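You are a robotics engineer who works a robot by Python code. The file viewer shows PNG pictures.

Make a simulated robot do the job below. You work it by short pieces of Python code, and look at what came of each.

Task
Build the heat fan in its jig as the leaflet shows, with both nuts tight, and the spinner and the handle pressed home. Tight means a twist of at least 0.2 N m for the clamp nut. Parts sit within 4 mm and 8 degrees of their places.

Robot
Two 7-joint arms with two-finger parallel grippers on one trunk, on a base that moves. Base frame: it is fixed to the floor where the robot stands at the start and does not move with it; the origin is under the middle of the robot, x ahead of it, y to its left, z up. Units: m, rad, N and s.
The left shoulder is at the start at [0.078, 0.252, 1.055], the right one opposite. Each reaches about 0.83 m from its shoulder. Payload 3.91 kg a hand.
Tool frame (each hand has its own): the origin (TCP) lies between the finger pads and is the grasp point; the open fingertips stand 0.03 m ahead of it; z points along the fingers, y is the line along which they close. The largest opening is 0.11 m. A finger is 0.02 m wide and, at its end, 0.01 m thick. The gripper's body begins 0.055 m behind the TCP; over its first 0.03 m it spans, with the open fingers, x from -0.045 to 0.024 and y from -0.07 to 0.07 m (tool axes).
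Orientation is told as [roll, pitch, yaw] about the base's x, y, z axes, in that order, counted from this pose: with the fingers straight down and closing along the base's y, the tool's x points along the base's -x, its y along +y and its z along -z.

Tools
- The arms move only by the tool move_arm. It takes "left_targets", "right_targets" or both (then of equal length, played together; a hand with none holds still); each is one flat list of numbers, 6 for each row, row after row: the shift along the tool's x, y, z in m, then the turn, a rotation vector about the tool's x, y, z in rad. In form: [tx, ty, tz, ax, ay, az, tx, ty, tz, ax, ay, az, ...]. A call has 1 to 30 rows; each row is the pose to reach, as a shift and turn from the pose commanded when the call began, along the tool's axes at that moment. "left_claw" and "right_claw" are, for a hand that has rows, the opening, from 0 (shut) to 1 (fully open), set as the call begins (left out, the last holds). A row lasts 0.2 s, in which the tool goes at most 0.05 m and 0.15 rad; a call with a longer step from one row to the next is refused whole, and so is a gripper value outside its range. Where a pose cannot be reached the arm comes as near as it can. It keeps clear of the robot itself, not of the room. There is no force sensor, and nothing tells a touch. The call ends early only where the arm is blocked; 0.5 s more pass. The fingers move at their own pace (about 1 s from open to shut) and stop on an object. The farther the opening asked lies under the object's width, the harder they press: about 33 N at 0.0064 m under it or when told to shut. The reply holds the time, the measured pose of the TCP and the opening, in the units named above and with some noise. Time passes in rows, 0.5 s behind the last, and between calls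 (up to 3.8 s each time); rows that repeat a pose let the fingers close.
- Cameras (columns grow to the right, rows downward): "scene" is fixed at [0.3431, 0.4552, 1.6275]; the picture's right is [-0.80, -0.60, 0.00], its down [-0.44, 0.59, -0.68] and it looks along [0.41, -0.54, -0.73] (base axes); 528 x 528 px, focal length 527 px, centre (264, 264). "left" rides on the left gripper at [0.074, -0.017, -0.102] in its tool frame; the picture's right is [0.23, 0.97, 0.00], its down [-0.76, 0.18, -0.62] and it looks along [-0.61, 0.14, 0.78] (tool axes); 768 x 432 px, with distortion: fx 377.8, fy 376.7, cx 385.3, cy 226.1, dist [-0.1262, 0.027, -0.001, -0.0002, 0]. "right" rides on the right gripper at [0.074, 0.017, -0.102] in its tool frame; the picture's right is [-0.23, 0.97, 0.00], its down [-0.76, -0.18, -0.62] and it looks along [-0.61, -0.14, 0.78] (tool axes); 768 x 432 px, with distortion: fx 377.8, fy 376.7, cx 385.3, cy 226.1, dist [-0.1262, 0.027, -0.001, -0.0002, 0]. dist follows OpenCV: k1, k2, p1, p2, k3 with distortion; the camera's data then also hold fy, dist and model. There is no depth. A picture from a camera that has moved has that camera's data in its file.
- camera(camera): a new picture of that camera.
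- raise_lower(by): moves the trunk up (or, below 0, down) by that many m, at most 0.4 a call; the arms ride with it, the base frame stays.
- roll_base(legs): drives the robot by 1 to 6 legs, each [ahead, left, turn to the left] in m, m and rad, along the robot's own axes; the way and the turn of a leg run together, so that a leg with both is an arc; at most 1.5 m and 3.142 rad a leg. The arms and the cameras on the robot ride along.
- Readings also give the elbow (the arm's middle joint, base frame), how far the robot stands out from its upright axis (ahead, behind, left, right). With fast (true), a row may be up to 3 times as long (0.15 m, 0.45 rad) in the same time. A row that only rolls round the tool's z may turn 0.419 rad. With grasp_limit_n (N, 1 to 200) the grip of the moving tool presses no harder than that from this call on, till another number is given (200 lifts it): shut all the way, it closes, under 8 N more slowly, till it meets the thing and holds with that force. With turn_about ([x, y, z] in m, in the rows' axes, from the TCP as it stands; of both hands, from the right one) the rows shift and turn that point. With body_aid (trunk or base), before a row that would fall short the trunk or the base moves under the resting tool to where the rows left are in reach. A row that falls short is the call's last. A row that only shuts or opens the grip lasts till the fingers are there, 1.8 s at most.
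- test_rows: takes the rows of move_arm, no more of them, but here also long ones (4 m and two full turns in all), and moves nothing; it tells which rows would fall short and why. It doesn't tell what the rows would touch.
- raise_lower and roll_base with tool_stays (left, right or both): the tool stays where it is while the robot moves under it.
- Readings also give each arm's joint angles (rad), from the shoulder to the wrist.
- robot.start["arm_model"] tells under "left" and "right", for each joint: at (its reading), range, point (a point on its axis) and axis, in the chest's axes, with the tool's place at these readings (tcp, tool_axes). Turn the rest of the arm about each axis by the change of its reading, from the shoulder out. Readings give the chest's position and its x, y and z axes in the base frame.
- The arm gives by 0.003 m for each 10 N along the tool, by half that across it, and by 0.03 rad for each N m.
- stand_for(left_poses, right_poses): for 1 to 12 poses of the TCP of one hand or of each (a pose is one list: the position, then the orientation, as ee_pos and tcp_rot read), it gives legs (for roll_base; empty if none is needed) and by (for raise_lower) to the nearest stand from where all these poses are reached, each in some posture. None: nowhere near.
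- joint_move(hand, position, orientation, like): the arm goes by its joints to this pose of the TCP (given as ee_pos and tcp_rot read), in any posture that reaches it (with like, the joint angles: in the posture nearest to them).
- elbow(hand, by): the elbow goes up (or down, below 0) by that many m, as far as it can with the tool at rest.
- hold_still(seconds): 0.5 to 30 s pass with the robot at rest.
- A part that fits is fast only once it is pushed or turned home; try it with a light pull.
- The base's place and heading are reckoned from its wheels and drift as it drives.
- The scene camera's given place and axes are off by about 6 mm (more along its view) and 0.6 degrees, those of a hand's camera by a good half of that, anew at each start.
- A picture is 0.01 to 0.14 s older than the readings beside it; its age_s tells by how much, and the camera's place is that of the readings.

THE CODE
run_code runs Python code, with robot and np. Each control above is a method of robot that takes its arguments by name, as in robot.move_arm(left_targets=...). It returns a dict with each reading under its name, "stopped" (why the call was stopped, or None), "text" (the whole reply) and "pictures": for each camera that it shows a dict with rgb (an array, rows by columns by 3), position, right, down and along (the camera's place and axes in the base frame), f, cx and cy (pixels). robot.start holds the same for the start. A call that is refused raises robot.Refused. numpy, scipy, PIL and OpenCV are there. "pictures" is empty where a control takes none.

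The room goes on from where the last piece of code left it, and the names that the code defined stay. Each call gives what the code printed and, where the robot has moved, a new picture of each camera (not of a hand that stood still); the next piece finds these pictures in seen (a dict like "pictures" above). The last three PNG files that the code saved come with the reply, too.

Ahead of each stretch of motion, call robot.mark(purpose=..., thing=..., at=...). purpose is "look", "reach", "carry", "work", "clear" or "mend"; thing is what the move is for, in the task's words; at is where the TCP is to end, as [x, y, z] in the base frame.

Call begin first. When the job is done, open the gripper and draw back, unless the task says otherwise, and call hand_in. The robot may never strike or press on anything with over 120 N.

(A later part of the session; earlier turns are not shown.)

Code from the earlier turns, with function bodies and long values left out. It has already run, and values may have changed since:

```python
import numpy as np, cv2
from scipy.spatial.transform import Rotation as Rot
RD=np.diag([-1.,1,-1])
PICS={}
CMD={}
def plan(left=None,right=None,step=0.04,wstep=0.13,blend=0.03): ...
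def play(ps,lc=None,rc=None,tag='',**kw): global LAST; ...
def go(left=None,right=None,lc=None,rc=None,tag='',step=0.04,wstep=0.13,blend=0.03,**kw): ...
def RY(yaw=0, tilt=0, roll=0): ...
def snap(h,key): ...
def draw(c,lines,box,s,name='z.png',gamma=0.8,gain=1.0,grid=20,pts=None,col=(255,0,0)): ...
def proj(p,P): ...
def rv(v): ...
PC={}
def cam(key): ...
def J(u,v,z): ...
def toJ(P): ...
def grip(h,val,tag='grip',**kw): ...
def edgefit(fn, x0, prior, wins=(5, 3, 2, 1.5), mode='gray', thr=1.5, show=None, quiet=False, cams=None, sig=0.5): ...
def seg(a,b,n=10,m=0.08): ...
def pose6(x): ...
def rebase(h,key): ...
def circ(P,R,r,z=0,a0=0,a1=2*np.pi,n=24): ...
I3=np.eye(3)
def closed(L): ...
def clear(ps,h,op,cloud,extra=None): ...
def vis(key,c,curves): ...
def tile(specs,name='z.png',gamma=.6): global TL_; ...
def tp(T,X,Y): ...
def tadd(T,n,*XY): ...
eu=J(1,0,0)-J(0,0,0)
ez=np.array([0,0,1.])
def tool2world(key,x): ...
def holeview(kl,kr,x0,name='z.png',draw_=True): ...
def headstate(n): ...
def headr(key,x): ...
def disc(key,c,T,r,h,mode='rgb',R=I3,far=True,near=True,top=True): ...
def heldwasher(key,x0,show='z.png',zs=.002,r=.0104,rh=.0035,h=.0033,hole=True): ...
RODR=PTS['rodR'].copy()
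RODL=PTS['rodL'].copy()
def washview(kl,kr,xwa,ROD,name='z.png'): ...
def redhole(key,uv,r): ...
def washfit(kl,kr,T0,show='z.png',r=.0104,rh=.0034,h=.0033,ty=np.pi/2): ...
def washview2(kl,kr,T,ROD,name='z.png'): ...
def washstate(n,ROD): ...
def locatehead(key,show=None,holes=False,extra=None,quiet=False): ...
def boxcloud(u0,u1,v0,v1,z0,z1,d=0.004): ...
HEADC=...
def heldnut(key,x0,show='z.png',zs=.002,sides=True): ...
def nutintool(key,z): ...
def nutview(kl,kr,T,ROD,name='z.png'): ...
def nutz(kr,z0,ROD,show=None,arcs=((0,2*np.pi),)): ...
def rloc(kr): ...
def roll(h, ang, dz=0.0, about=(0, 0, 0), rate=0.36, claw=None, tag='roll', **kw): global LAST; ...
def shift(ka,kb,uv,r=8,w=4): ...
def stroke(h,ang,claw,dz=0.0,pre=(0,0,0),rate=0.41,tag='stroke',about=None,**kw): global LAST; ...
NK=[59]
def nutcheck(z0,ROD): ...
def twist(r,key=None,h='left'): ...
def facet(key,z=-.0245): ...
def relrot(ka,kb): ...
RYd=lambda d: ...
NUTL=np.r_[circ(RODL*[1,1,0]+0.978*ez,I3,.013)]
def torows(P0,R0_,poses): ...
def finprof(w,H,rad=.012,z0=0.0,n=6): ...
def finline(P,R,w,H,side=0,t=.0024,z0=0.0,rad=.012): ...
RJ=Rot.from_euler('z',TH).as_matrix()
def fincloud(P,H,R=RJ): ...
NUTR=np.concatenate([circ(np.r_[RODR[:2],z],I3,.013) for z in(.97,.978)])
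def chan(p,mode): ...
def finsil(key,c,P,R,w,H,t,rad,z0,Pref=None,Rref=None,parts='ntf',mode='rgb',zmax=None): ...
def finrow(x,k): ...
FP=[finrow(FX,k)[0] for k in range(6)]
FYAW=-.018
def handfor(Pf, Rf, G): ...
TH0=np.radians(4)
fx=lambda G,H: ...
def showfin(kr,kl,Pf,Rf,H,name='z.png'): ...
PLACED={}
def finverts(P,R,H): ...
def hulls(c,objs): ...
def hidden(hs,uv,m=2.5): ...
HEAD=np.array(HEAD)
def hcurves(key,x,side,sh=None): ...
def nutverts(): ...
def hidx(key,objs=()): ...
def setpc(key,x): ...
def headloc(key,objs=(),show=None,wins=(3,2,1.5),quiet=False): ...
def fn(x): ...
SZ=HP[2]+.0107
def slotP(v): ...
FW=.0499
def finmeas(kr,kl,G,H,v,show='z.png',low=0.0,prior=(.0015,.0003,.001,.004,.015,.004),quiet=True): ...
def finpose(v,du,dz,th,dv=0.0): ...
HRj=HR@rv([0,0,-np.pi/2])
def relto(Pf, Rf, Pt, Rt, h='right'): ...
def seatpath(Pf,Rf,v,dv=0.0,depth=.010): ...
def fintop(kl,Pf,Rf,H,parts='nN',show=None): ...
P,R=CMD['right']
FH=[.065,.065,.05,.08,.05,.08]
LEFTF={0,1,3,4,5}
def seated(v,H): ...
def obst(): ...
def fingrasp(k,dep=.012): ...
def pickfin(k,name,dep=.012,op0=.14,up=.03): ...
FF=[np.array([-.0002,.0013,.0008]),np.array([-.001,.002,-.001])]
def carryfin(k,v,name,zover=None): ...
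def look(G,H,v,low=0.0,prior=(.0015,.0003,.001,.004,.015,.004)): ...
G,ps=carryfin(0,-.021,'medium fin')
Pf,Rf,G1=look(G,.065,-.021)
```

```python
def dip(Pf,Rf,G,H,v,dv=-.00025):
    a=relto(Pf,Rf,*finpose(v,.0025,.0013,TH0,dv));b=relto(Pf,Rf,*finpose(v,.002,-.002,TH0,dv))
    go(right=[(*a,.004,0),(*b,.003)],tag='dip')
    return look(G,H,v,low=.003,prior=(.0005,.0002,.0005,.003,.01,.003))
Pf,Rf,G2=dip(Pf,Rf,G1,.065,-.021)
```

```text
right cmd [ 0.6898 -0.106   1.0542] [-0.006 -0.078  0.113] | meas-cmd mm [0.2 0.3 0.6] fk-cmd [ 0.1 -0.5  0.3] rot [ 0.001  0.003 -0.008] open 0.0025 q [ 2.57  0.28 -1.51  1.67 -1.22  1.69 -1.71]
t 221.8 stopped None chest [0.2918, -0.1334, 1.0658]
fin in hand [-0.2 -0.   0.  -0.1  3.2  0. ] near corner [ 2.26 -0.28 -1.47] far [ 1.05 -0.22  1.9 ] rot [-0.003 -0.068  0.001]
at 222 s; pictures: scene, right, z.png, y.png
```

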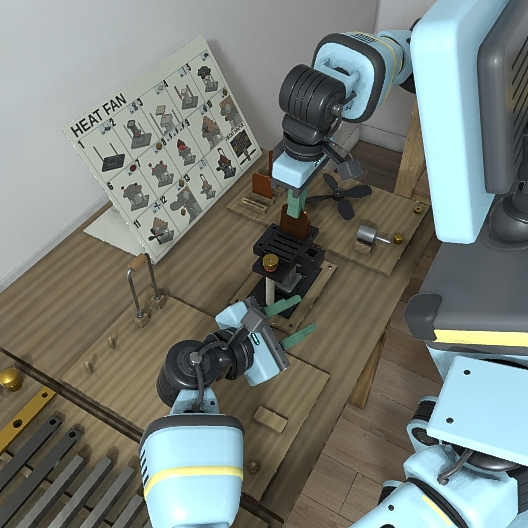

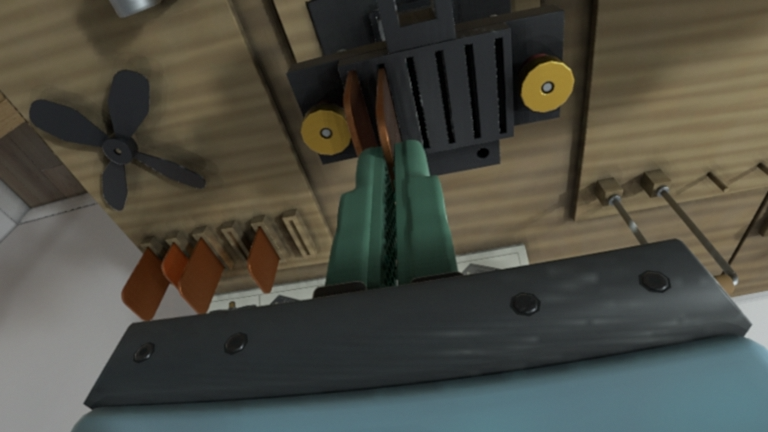

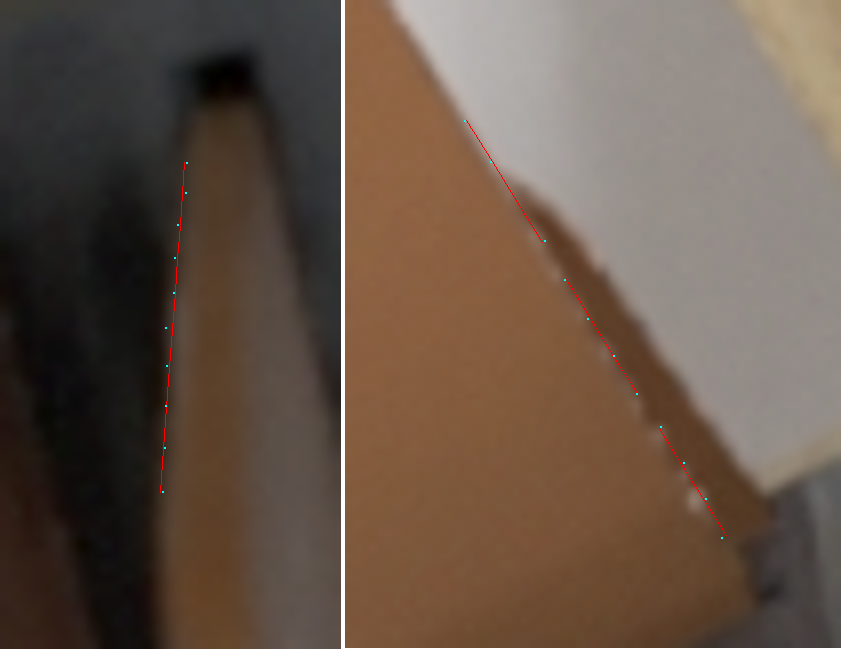

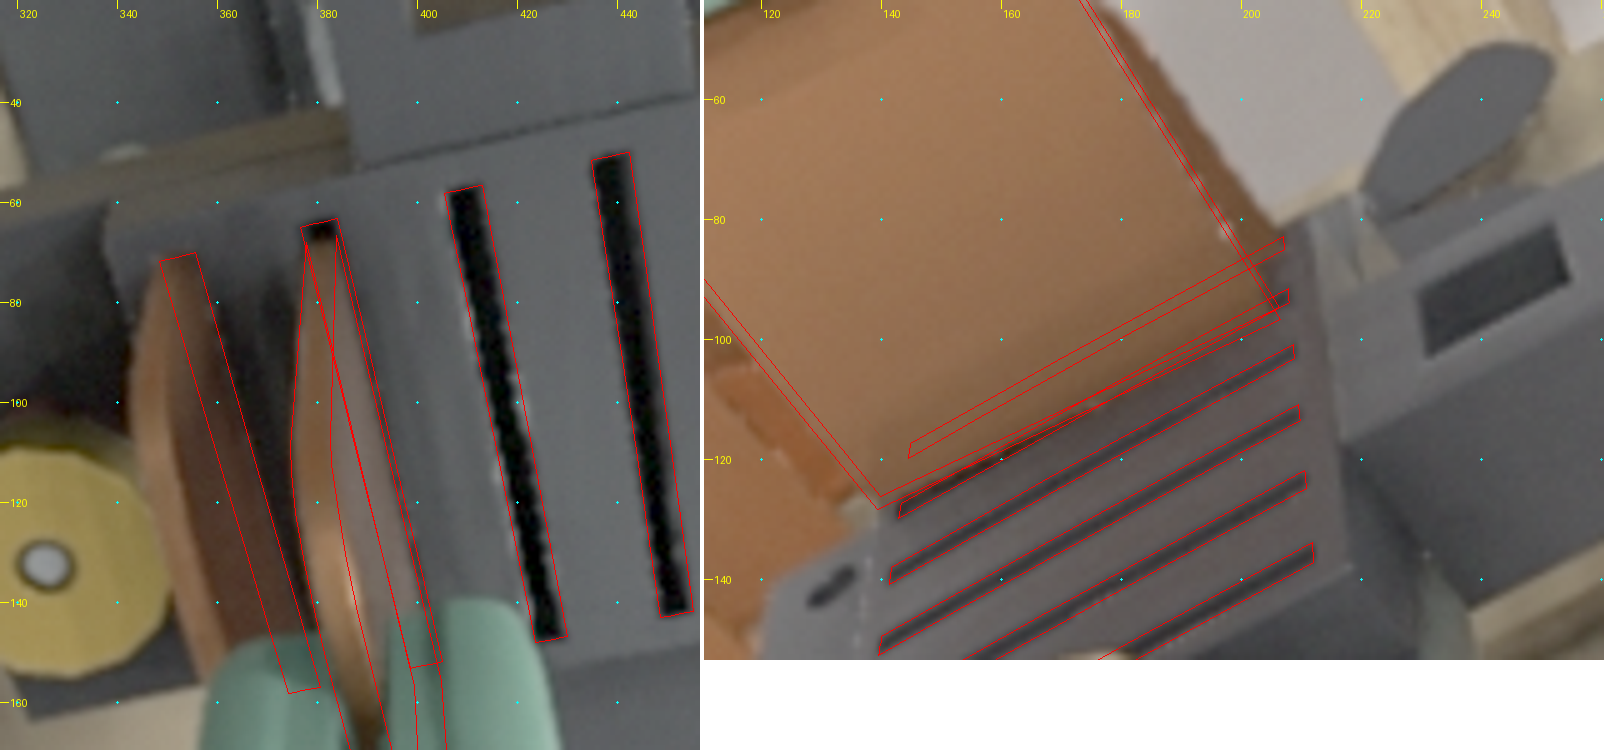

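```python
def seat(Pf,Rf,G,H,v,dv=-.0003):
    go(right=seatpath(Pf,Rf,v,dv,depth=.0128),tag='seat',wstep=.04)
    Pf,Rf,Gn=look(G,H,v,low=.012,prior=(.0005,.0002,.0005,.003,.01,.003))
    z=fintop('l%d'%(NK[0]-1),Pf,Rf,H,parts='N',show='z.png');return Pf,Rf,z
Pf,Rf,z=seat(Pf,Rf,G2,.065,-.021)
```

```text
right cmd [ 0.6937 -0.1056  1.0415] [-0.007 -0.01   0.112] | meas-cmd mm [0.2 0.4 4. ] fk-cmd [-0.8  1.5  2.9] rot [ 0.004  0.002 -0.006] open 0.0025 q [ 2.56  0.27 -1.53  1.62 -1.17  1.69 -1.75]
t 223.4 stopped None chest [0.2908, -0.1318, 1.0638]
fin in hand [-0.1 -0.1 -0.  -0.7 -0.3  0.3] near corner [  0.59   0.21 -10.13] far [ -0.51   0.4  -10.06] rot [-0.003 -0.002  0.004]
top above block 54.78 [ 0.2 -0.2  0.9]
at 223 s; pictures: scene, right, y.png, z.png
```

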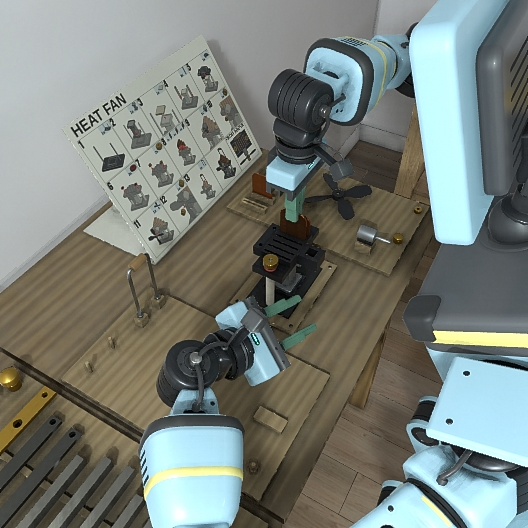

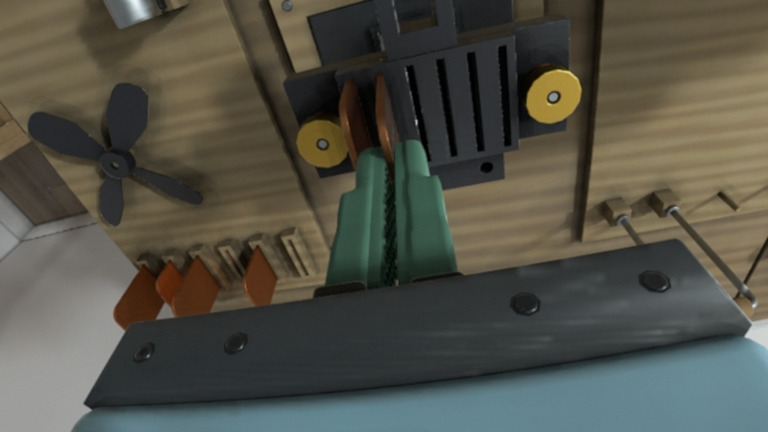

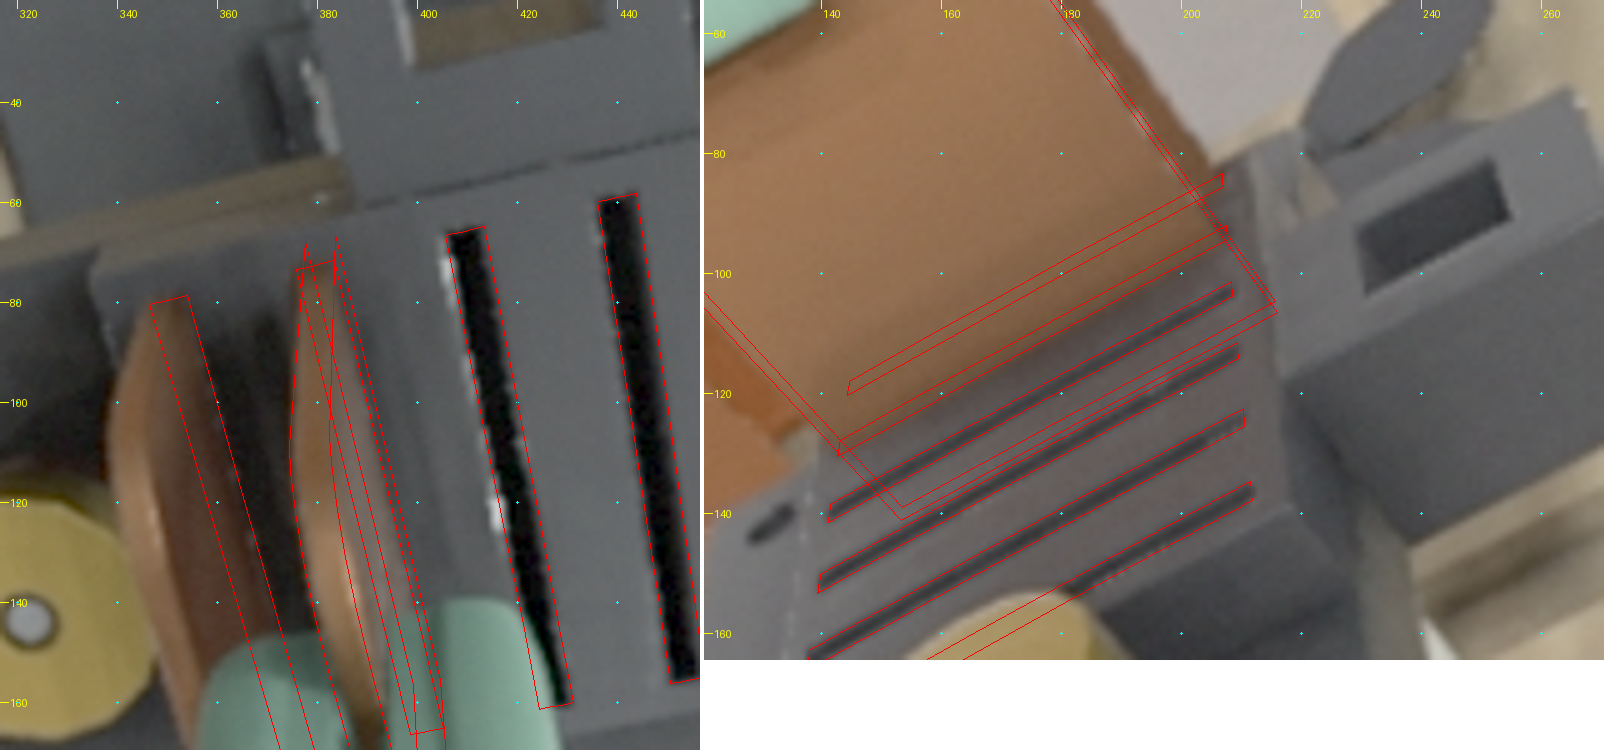

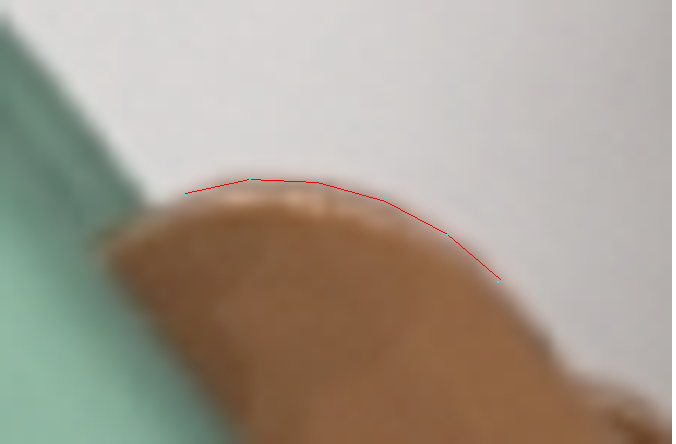

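```python
PLACED[-.021]=seated(-.021,.065)
c=pickfin(3,'tall fin')
```

```text
[6, 16, 34, 63, 100, 109, 88, 69, 60, 44, 29, 22]
right cmd [ 0.6937 -0.1056  1.0415] [-0.007 -0.01   0.112] | meas-cmd mm [2.2 0.8 1.9] fk-cmd [-0.5  1.3  1.4] rot [ 0.004  0.004 -0.006] open 0.0156 q [ 2.55  0.28 -1.53  1.63 -1.18  1.69 -1.74]
t 224.0 stopped None chest [0.291, -0.1317, 1.0637]
right cmd [ 0.8817 -0.3257  0.957 ] [0.    0.    0.099] | meas-cmd mm [0.7 0.8 0.5] fk-cmd [0.4 0.5 0.6] rot [-0.003  0.006 -0.007] open 0.0156 q [ 2.32  0.61 -1.61  1.24 -1.44  1.68 -2.48]
t 227.0 stopped None chest [0.2903, -0.1325, 1.069]
at 227 s; pictures: scene, right, z.png
```

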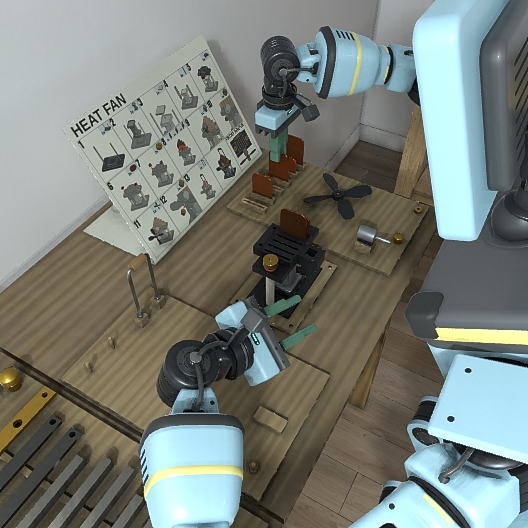

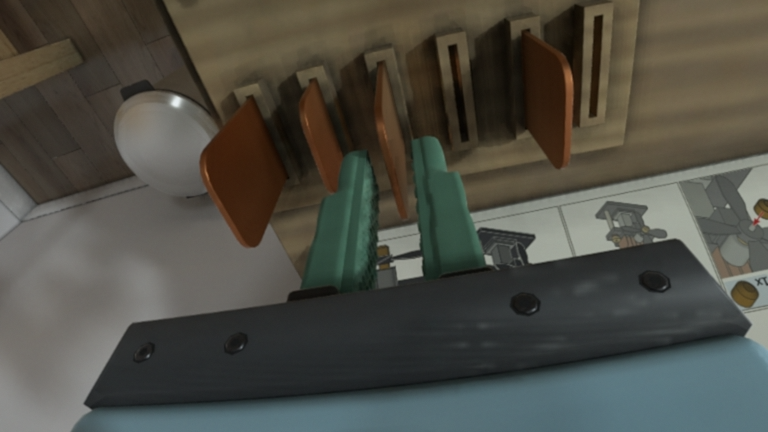

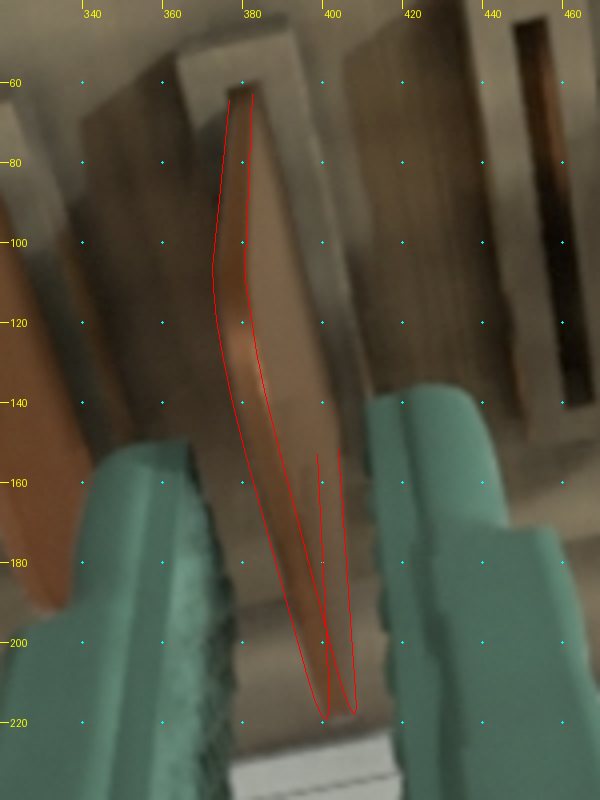

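```python
FF=[np.array([0,.0004,.0007]),np.array([0,.003,-.003])]
G,ps=carryfin(3,-.007,'tall fin')
Pf,Rf,G1=look(G,.08,-.007)
```

```text
right cmd [ 0.8817 -0.3257  0.957 ] [0.    0.    0.099] | meas-cmd mm [0.7 1.  0.7] fk-cmd [0.2 0.8 0.6] rot [-0.003  0.006 -0.007] open 0.0021 q [ 2.32  0.61 -1.61  1.24 -1.44  1.68 -2.48]
t 227.8 stopped None chest [0.2903, -0.1324, 1.069]
G [-0.0136  0.     98.3804]
[31, 33, 40, 35, 63, 95, 82, 53, 26, 8, 10, 10, 7, 2]
right cmd [ 0.6889 -0.0929  1.0726] [-0.004 -0.073  0.114] | meas-cmd mm [ 1.9  1.  -0.4] fk-cmd [-0.3  2.  -0.8] rot [ 0.002  0.002 -0.006] open 0.003 q [ 2.61  0.24 -1.54  1.6  -1.18  1.69 -1.73]
t 230.9 stopped None chest [0.2897, -0.1315, 1.07]
fin in hand [-0.2 -0.5 -1.1 -3.3 -6.2  0.5] near corner [ 3.81 -0.77  0.31] far [ 2.57 -0.72  4.14] rot [-0.007 -0.077  0.001]
at 231 s; pictures: scene, right, z.png, y.png
```

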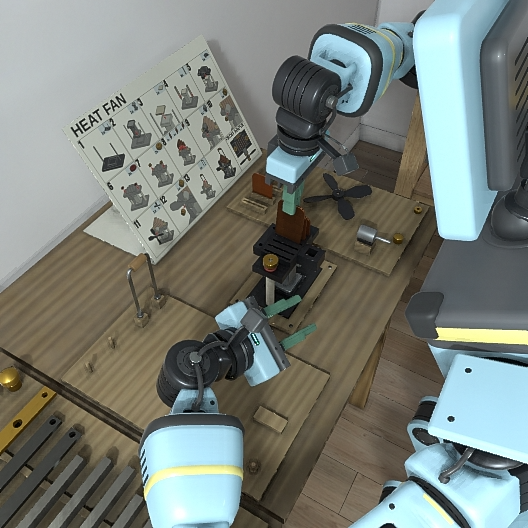

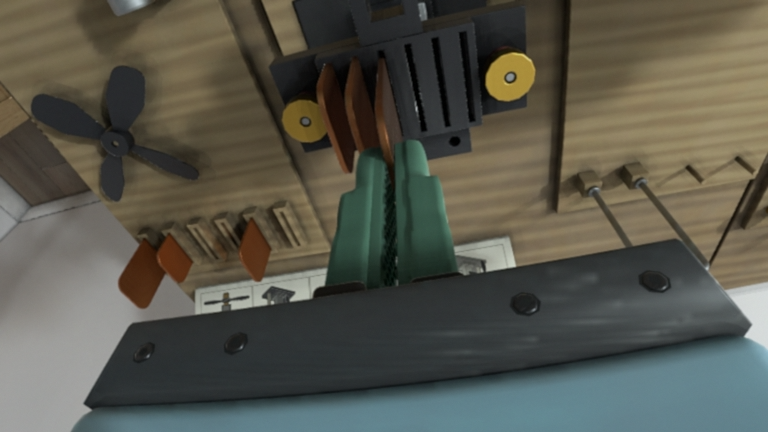

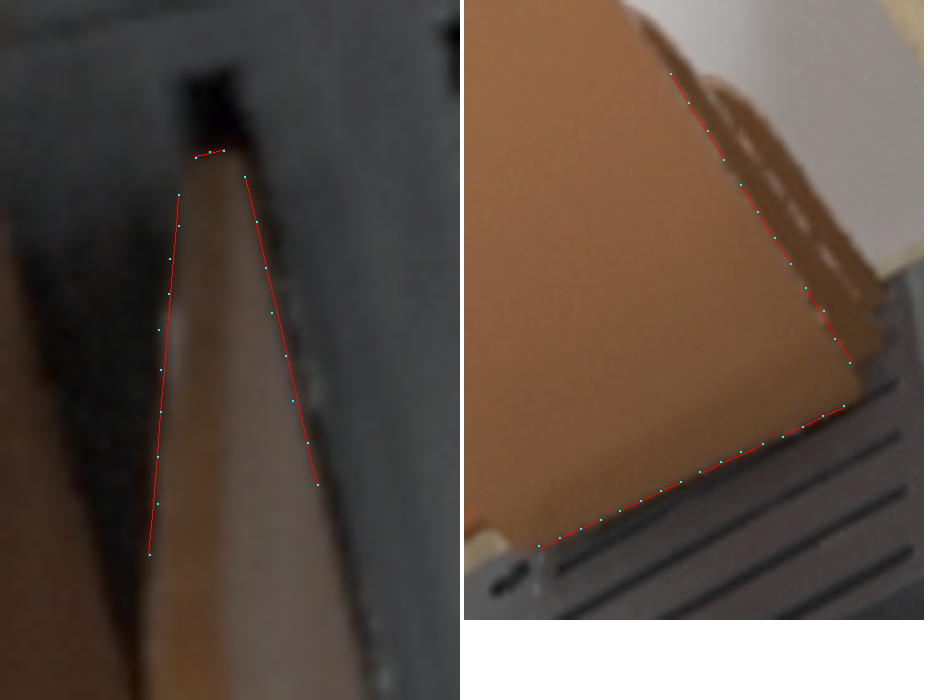

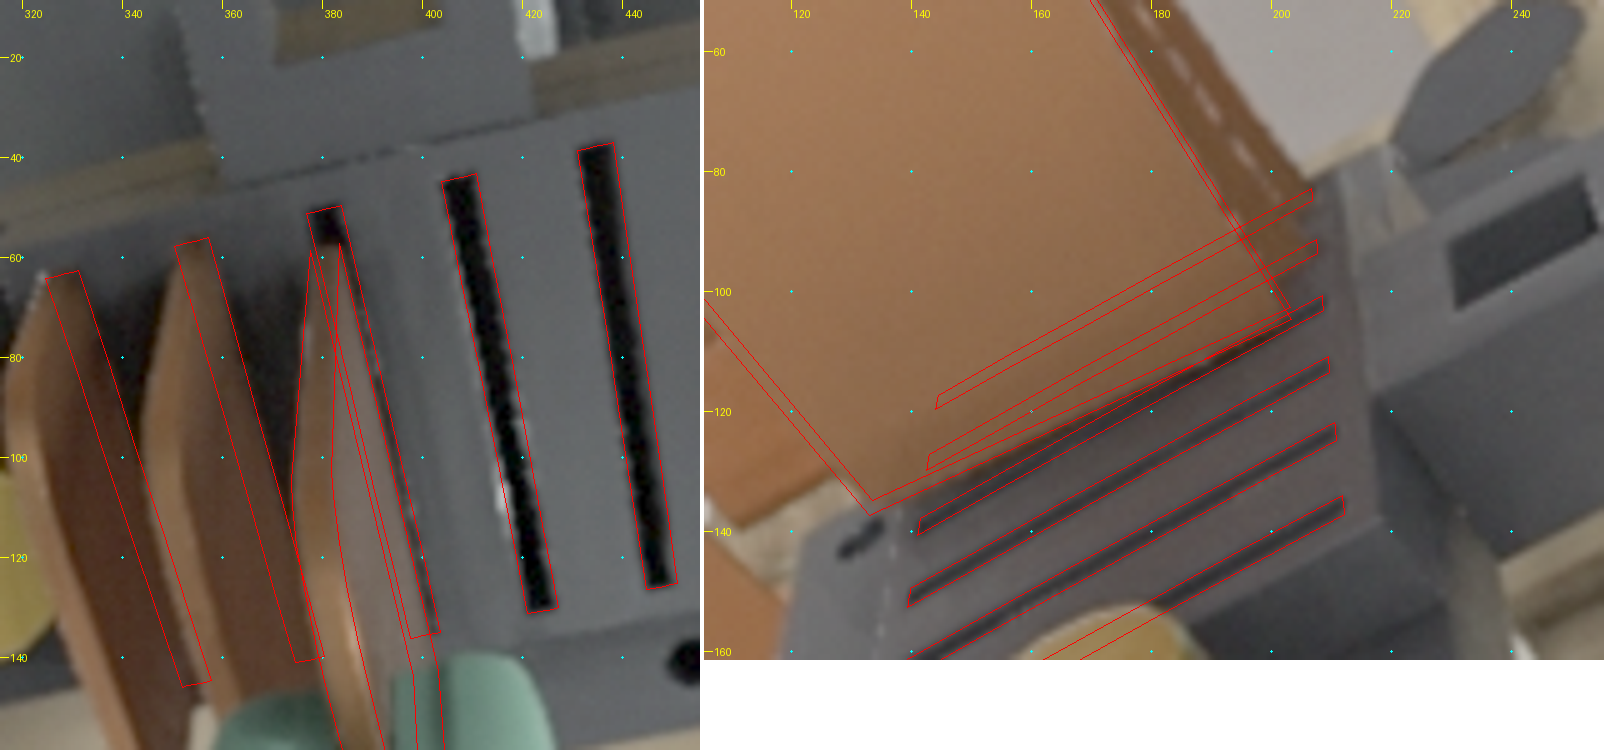

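```python
def corner(Pf,Rf,v): return HRj.T@(Pf+Rf@[-FW/2,0,0]-slotP(v))+[.0255,0,0]
def dip(Pf,Rf,G,H,v,dv=-.00025):
    z=min(corner(Pf,Rf,v)[2],.0013)
    a=relto(Pf,Rf,*finpose(v,.0027,z,TH0,dv));b=relto(Pf,Rf,*finpose(v,.002,-.002,TH0,dv))
    go(right=[(*a,.004,0),(*b,.003)],tag='dip')
    return look(G,H,v,low=.003,prior=(.0005,.0002,.0005,.003,.01,.003))
def dipseat(Pf,Rf,G1,H,v):
    Pf,Rf,G2=dip(Pf,Rf,G1,H,v);cn=corner(Pf,Rf,v)
    if cn[2]<-.0012 and -.0008<cn[1]<.0004 and np.linalg.norm(Rot.from_matrix(G1[1].T@G2[1]).as_rotvec())<.01:
        return (*seat(Pf,Rf,G2,H,v),G2)
    print('NOT SEATED');return Pf,Rf,None,G2
Pf,Rf,z,G2=dipseat(Pf,Rf,G1,.08,-.007)
```

```text
right cmd [ 0.6878 -0.0929  1.0702] [-0.001 -0.066  0.114] | meas-cmd mm [1.4 1.2 0.1] fk-cmd [ 0.3  1.4 -0.3] rot [ 0.004 -0.    -0.006] open 0.003 q [ 2.6   0.24 -1.53  1.61 -1.18  1.68 -1.73]
t 231.4 stopped None chest [0.2897, -0.1316, 1.07]
fin in hand [-0.1 -0.   0.   0.4  5.2  0.2] near corner [ 2.12  0.01 -0.98] far [ 0.9  -0.18  2.37] rot [ 0.    -0.067 -0.004]
NOT SEATED
at 231 s; pictures: scene, z.png, y.png
```

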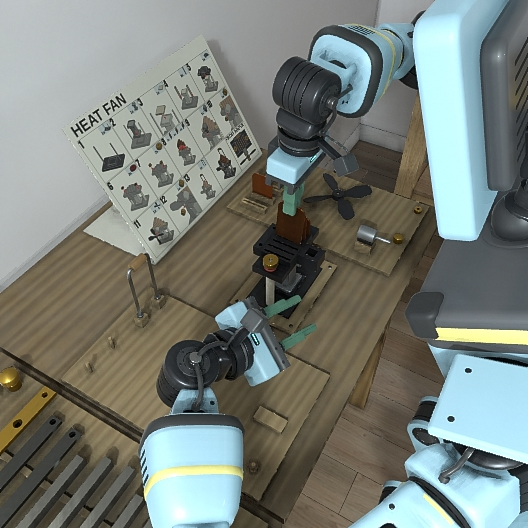

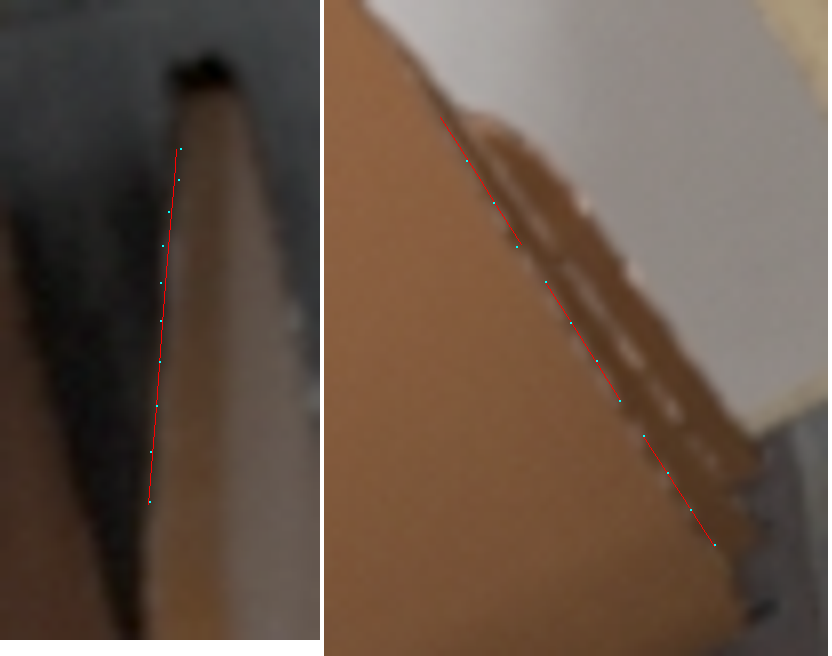

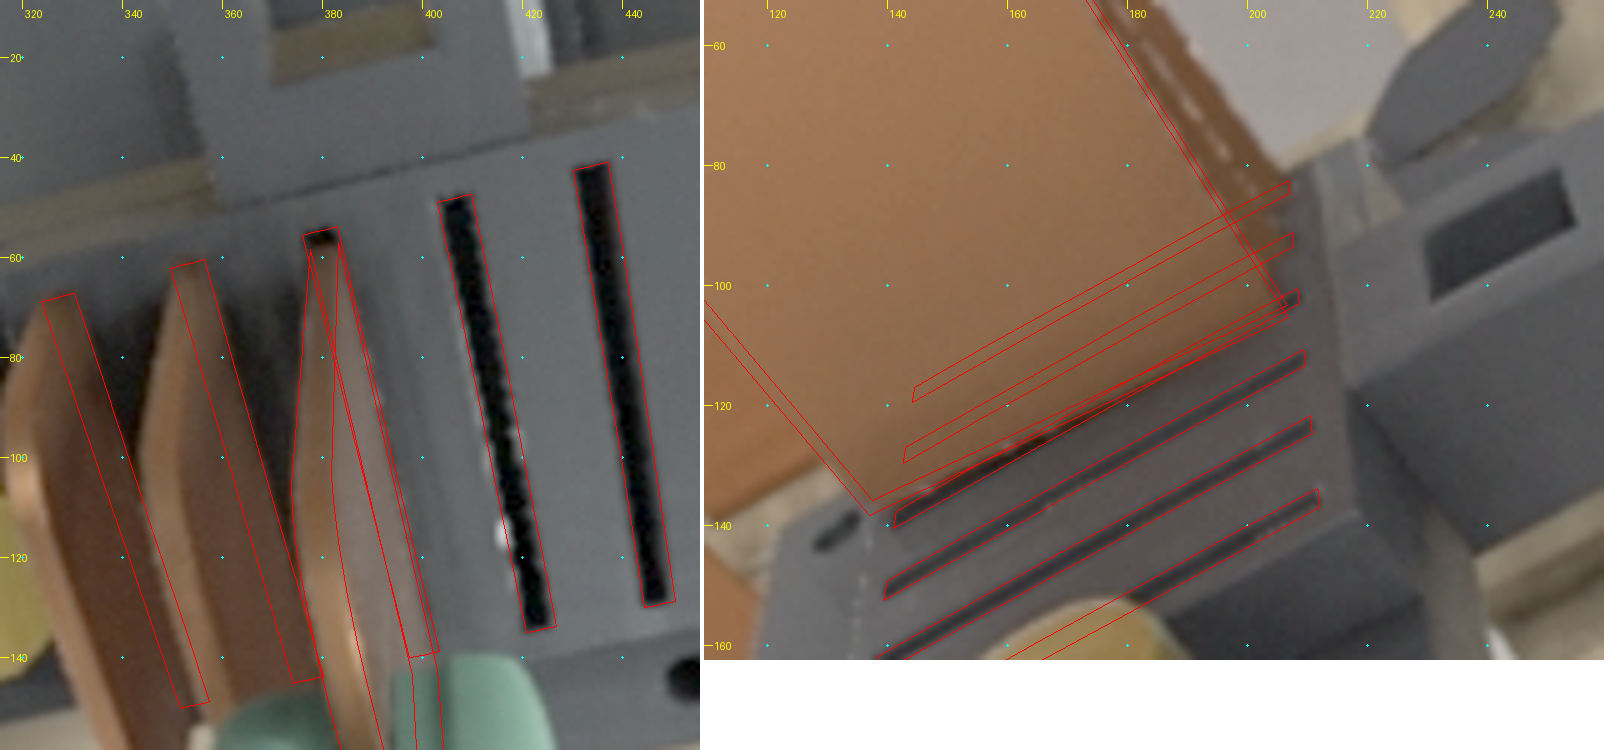

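```python
Pf,Rf,z=seat(Pf,Rf,G2,.08,-.007)
```

```text
right cmd [ 0.6928 -0.0921  1.057 ] [-0.005  0.001  0.118] | meas-cmd mm [0.3 2.3 2.5] fk-cmd [-0.7  2.9  2.1] rot [ 0.001 -0.005 -0.004] open 0.0025 q [ 2.58  0.22 -1.56  1.56 -1.14  1.69 -1.77]
t 233.1 stopped None chest [0.2897, -0.1317, 1.0696]
fin in hand [-0.2 -0.1  0.  -0.2  2.1  0.4] near corner [ -0.1    0.25 -10.77] far [ -1.2    0.5  -10.66] rot [-0.008 -0.002  0.005]
top above block 70.72 [0.1 1.4 1.1]
at 233 s; pictures: scene, right, y.png, z.png
```

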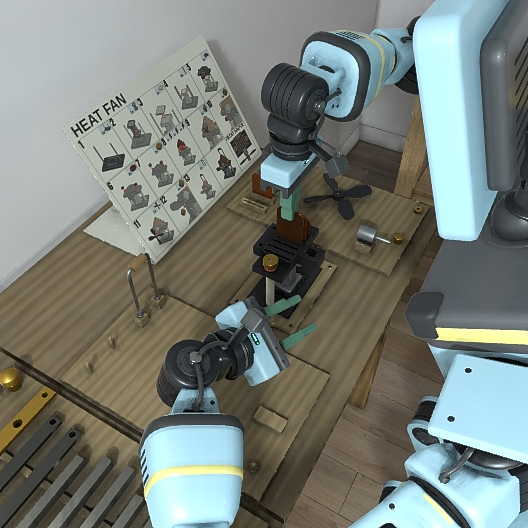

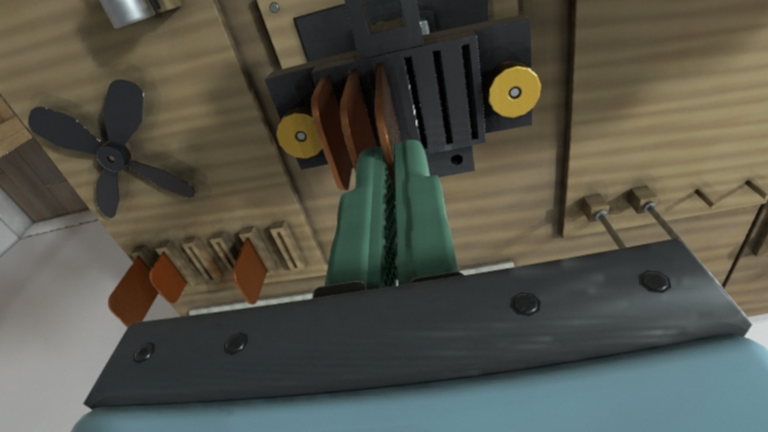

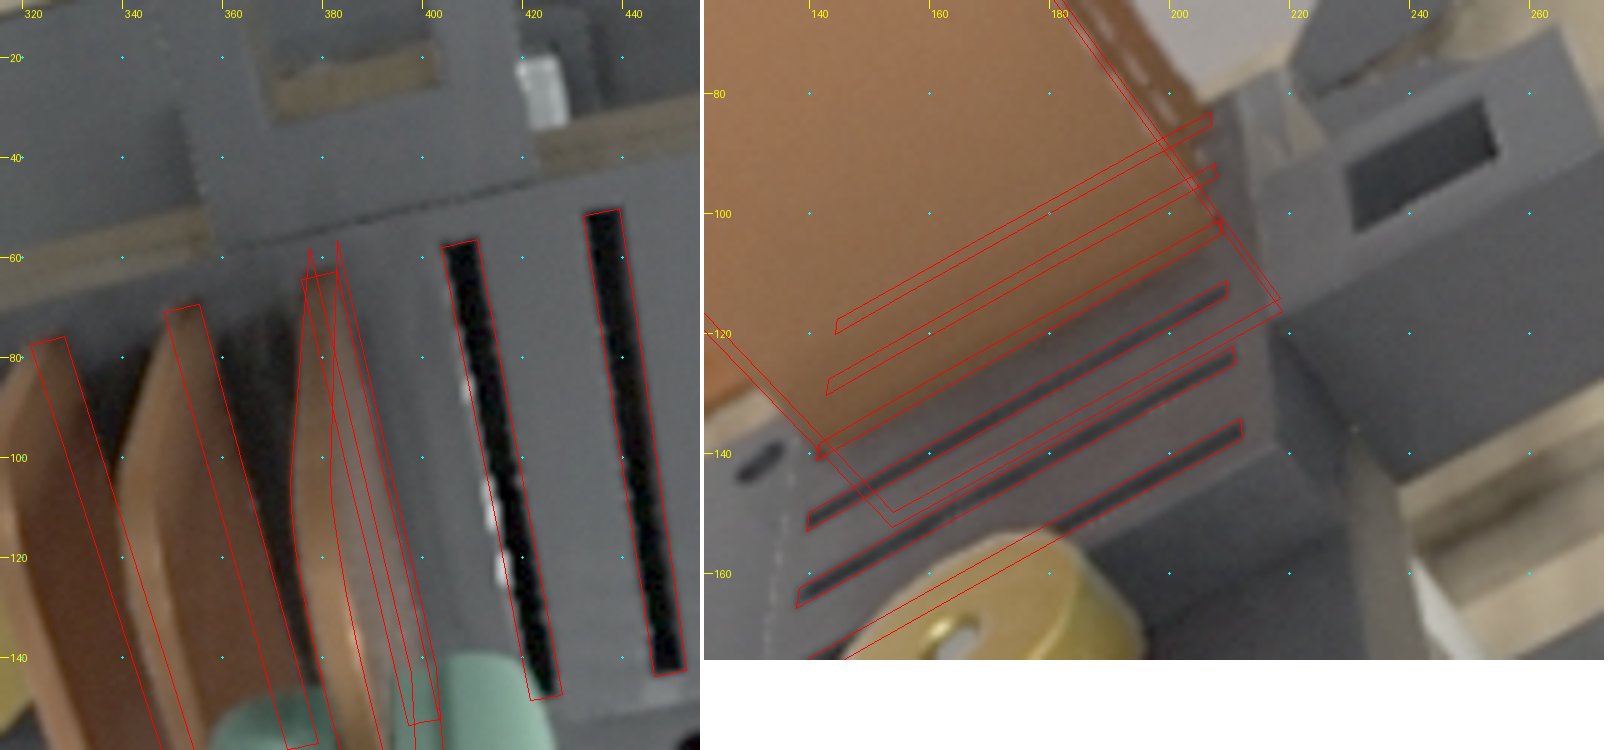

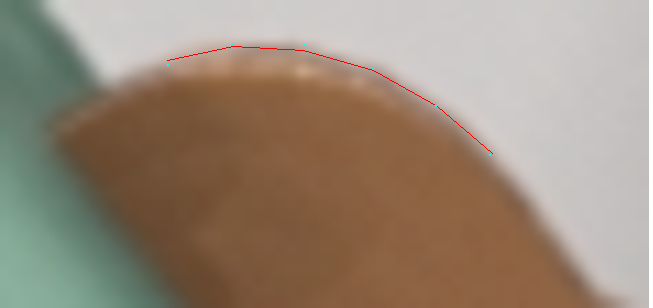

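```python
PLACED[-.007]=seated(-.007,.0805)
KS=['r76','r77','r82','r83','r87','r88'];KS=[k for k in KS if k in PC]
print(KS)
NH=[]
for rod in(RODL,RODR):
    x=edgefit(lambda x:[(k,circ(np.r_[x[:3]],I3,x[3],n=12)[::-1],-1,'R') for k in KS]+[(k,circ(np.r_[x[:3]],I3,x[3],n=12)[::-1],-1,'R') for k in ('l73',) if rod is RODL and False],[*rod[:2],.978,.0033],[.0005,.0005,.0005,.0003],wins=(2,1.5));NH.append(x);print(toJ(x[:3])*1e3,x[3])
c=pickfin(4,'short fin')
```

```text
['r76', 'r77', 'r82', 'r83', 'r87', 'r88']
edgefit n 72 of 72 med|e| 0.11 out 0
[  0.274   55.918  977.2216] 0.003220366896695068
edgefit n 72 of 72 med|e| 0.1 out 0
[ -0.8924 -56.0599 977.8917] 0.0032536091935568396
[6, 17, 40, 70, 105, 127, 105, 85, 68, 31, 15, 14, 7, 6]
right cmd [ 0.6928 -0.0921  1.057 ] [-0.005  0.001  0.118] | meas-cmd mm [ 1.   1.7 -1. ] fk-cmd [-0.6  2.8 -0.1] rot [ 0.006  0.002 -0.004] open 0.0157 q [ 2.58  0.23 -1.56  1.57 -1.14  1.68 -1.77]
t 233.7 stopped None chest [0.2897, -0.1315, 1.0695]
right cmd [ 0.885  -0.3604  0.927 ] [0.    0.    0.099] | meas-cmd mm [-0.7 -0.9 -0.8] fk-cmd [-1.5  0.3 -0.1] rot [ 0.004  0.005 -0.003] open 0.0157 q [ 2.31  0.69 -1.69  1.27 -1.44  1.6  -2.54]
t 236.9 stopped None chest [0.2904, -0.1321, 1.0717]
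at 237 s; pictures: scene, right, z.png
```

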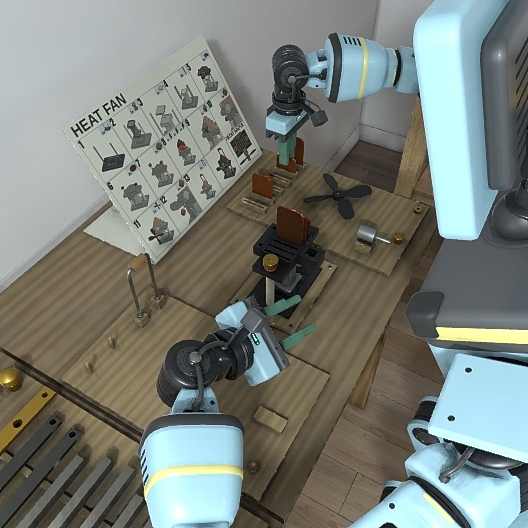

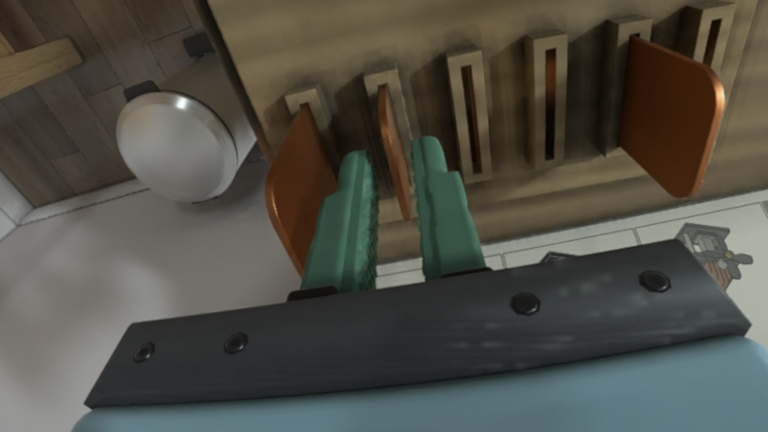

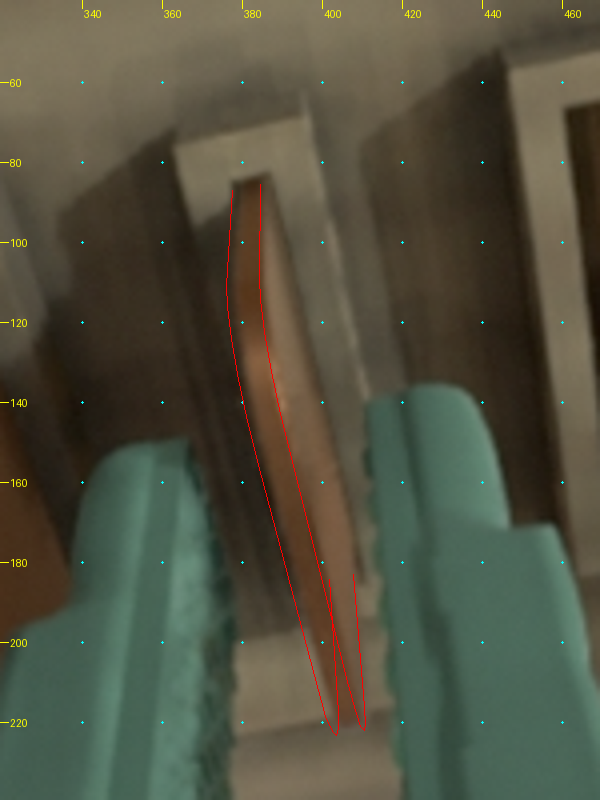

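```python
def nutcurves(key,x):
    P0,R0h=pose6(HEAD);P,R=pose6(x[:6])
    return [(key,circ(P+R@R0h.T@(n[:3]-P0),I3,n[3],n=12)[::-1],-1,'R') for n in NH]
def headloc(key,objs=(),show=None,wins=(3,2,1.5),quiet=False):
    idx=hidx(key,objs);c=cam(key);ni=[]
    if PICS[key]['hand']=='right':
        hs=hulls(c,list(objs)+[finverts(*v) for v in PLACED.values()]);cv=nutcurves(key,HEAD)
        ni=[i for i in vis(key,c,cv) if not hidden(hs,proj(c,cv[i][1]),1.5)]
    x=edgefit(lambda x:(lambda cv,nv:[cv[i] for i in idx]+[nv[i] for i in ni])(hcurves(key,x,0),nutcurves(key,x)),HEAD,[.001,.001,.001,.002,.002,.003],wins=wins,show=show,quiet=quiet)
    setpc(key,x)
    if not quiet:print('headloc',key,(PC[key]*1e3).round(1))
FF=[np.array([0,.0007,-.0003]),np.array([0,.002,-.003])]
def zo(P,R,Ph,Rh,g):
    return [(P+.045*ez,R,.025,.012),(J(.125,-.14,1.03),R,.045,.05),(J(.085,.03,1.085),Rh,.045,.04),(Ph+.025*ez+.005*eu,Rh,.035,.012),(Ph,Rh,.012)]
G,ps=carryfin(4,.035,'short fin',zo)
Pf,Rf,G1=look(G,.05,.035)
```

```text
right cmd [ 0.885  -0.3604  0.927 ] [0.    0.    0.099] | meas-cmd mm [-1.7 -0.2  0.6] fk-cmd [-1.9  0.2  1.6] rot [ 0.006  0.005 -0.004] open 0.0028 q [ 2.31  0.69 -1.69  1.28 -1.43  1.6  -2.54]
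t 238.7 stopped None chest [0.2904, -0.132, 1.0717]
G [-2.3776  0.     68.3991]
[16, 22, 57, 29, 21, 56, 74, 51, 44, 43, 33, 26, 16, 8, 3]
right cmd [ 0.684  -0.0516  1.0434] [-0.004 -0.072  0.114] | meas-cmd mm [1.8 1.4 0.1] fk-cmd [2.6 2.  0.7] rot [ 0.005  0.006 -0.003] open 0.0027 q [ 2.57  0.13 -1.55  1.54 -1.22  1.65 -1.7 ]
t 242.1 stopped None chest [0.2922, -0.132, 1.0676]
fin in hand [-0.6 -0.1  0.1  3.1 -8.6  2.7] near corner [3.35 0.8  3.29] far [2.12 1.   7.  ] rot [ 0.004 -0.074  0.004]
at 242 s; pictures: scene, right, z.png, y.png
```

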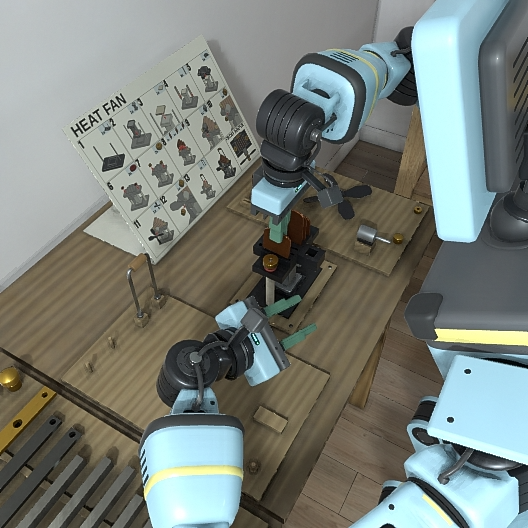

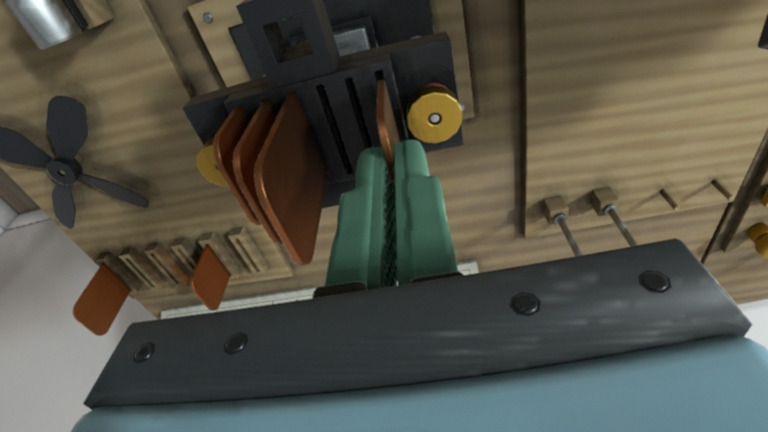

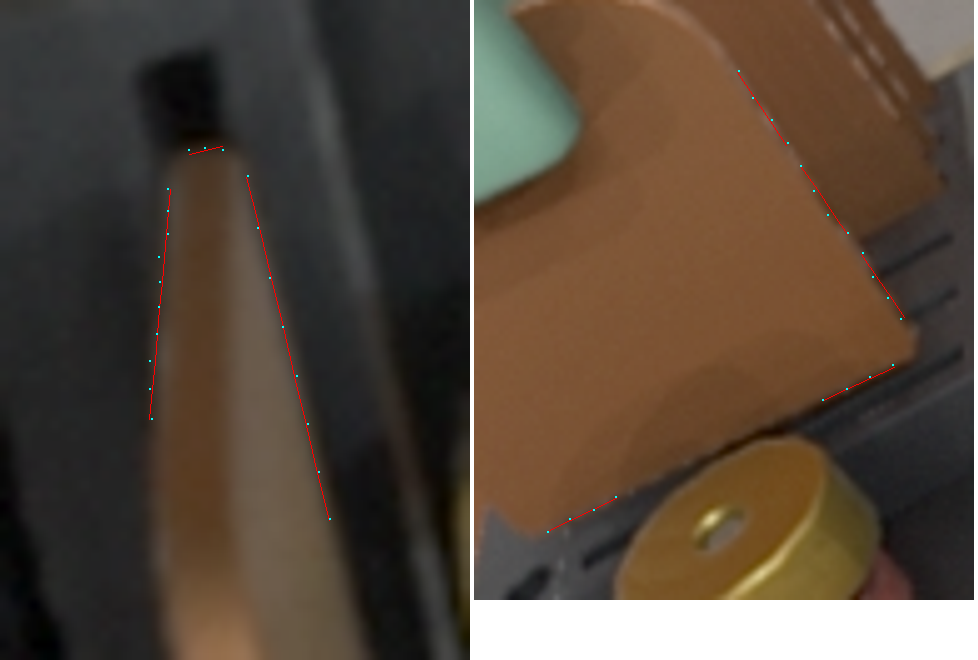

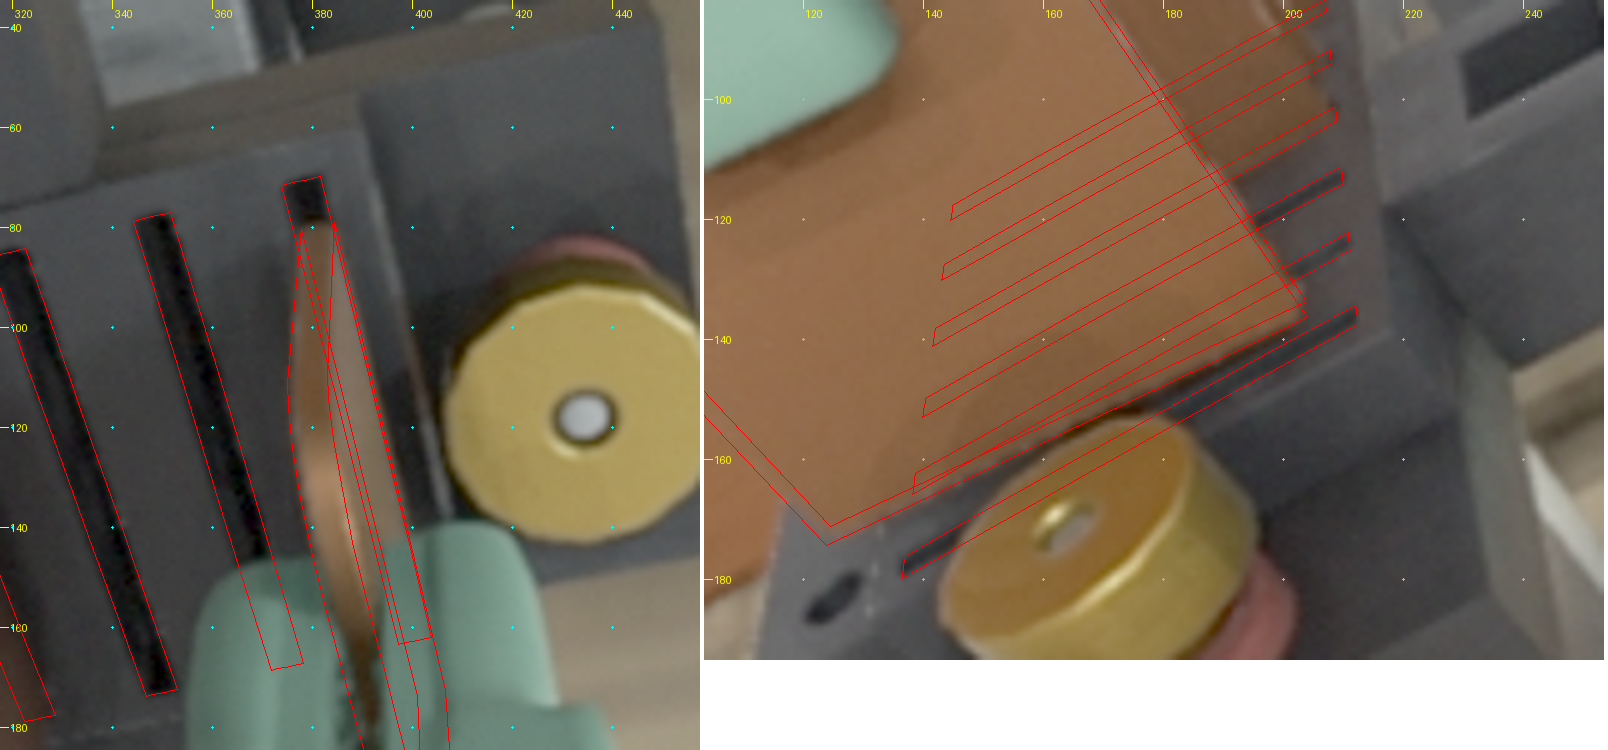

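```python
def dipseat(Pf,Rf,G1,H,v):
    Pf,Rf,G2=dip(Pf,Rf,G1,H,v);cn=corner(Pf,Rf,v)
    if cn[2]<-.0009 and -.0008<cn[1]<.0004 and np.linalg.norm(Rot.from_matrix(G1[1].T@G2[1]).as_rotvec())<.012:
        return (*seat(Pf,Rf,G2,H,v),G2)
    print('NOT SEATED');return Pf,Rf,None,G2
Pf,Rf,z,G2=dipseat(Pf,Rf,G1,.05,.035)
```

```text
right cmd [ 0.6831 -0.0523  1.038 ] [-0.012 -0.067  0.111] | meas-cmd mm [1.1 1.2 1.5] fk-cmd [2.1 2.  0.3] rot [0.003 0.003 0.   ] open 0.0027 q [ 2.56  0.12 -1.56  1.55 -1.22  1.65 -1.69]
t 242.8 stopped None chest [0.2923, -0.132, 1.0676]
fin in hand [  0.    0.2   0.   -0.4 -12.7  -0.8] near corner [ 1.98 -0.48 -2.37] far [ 0.7  -0.27  1.86] rot [-0.006 -0.085  0.004]
NOT SEATED
at 243 s; pictures: scene, right, z.png, y.png
```

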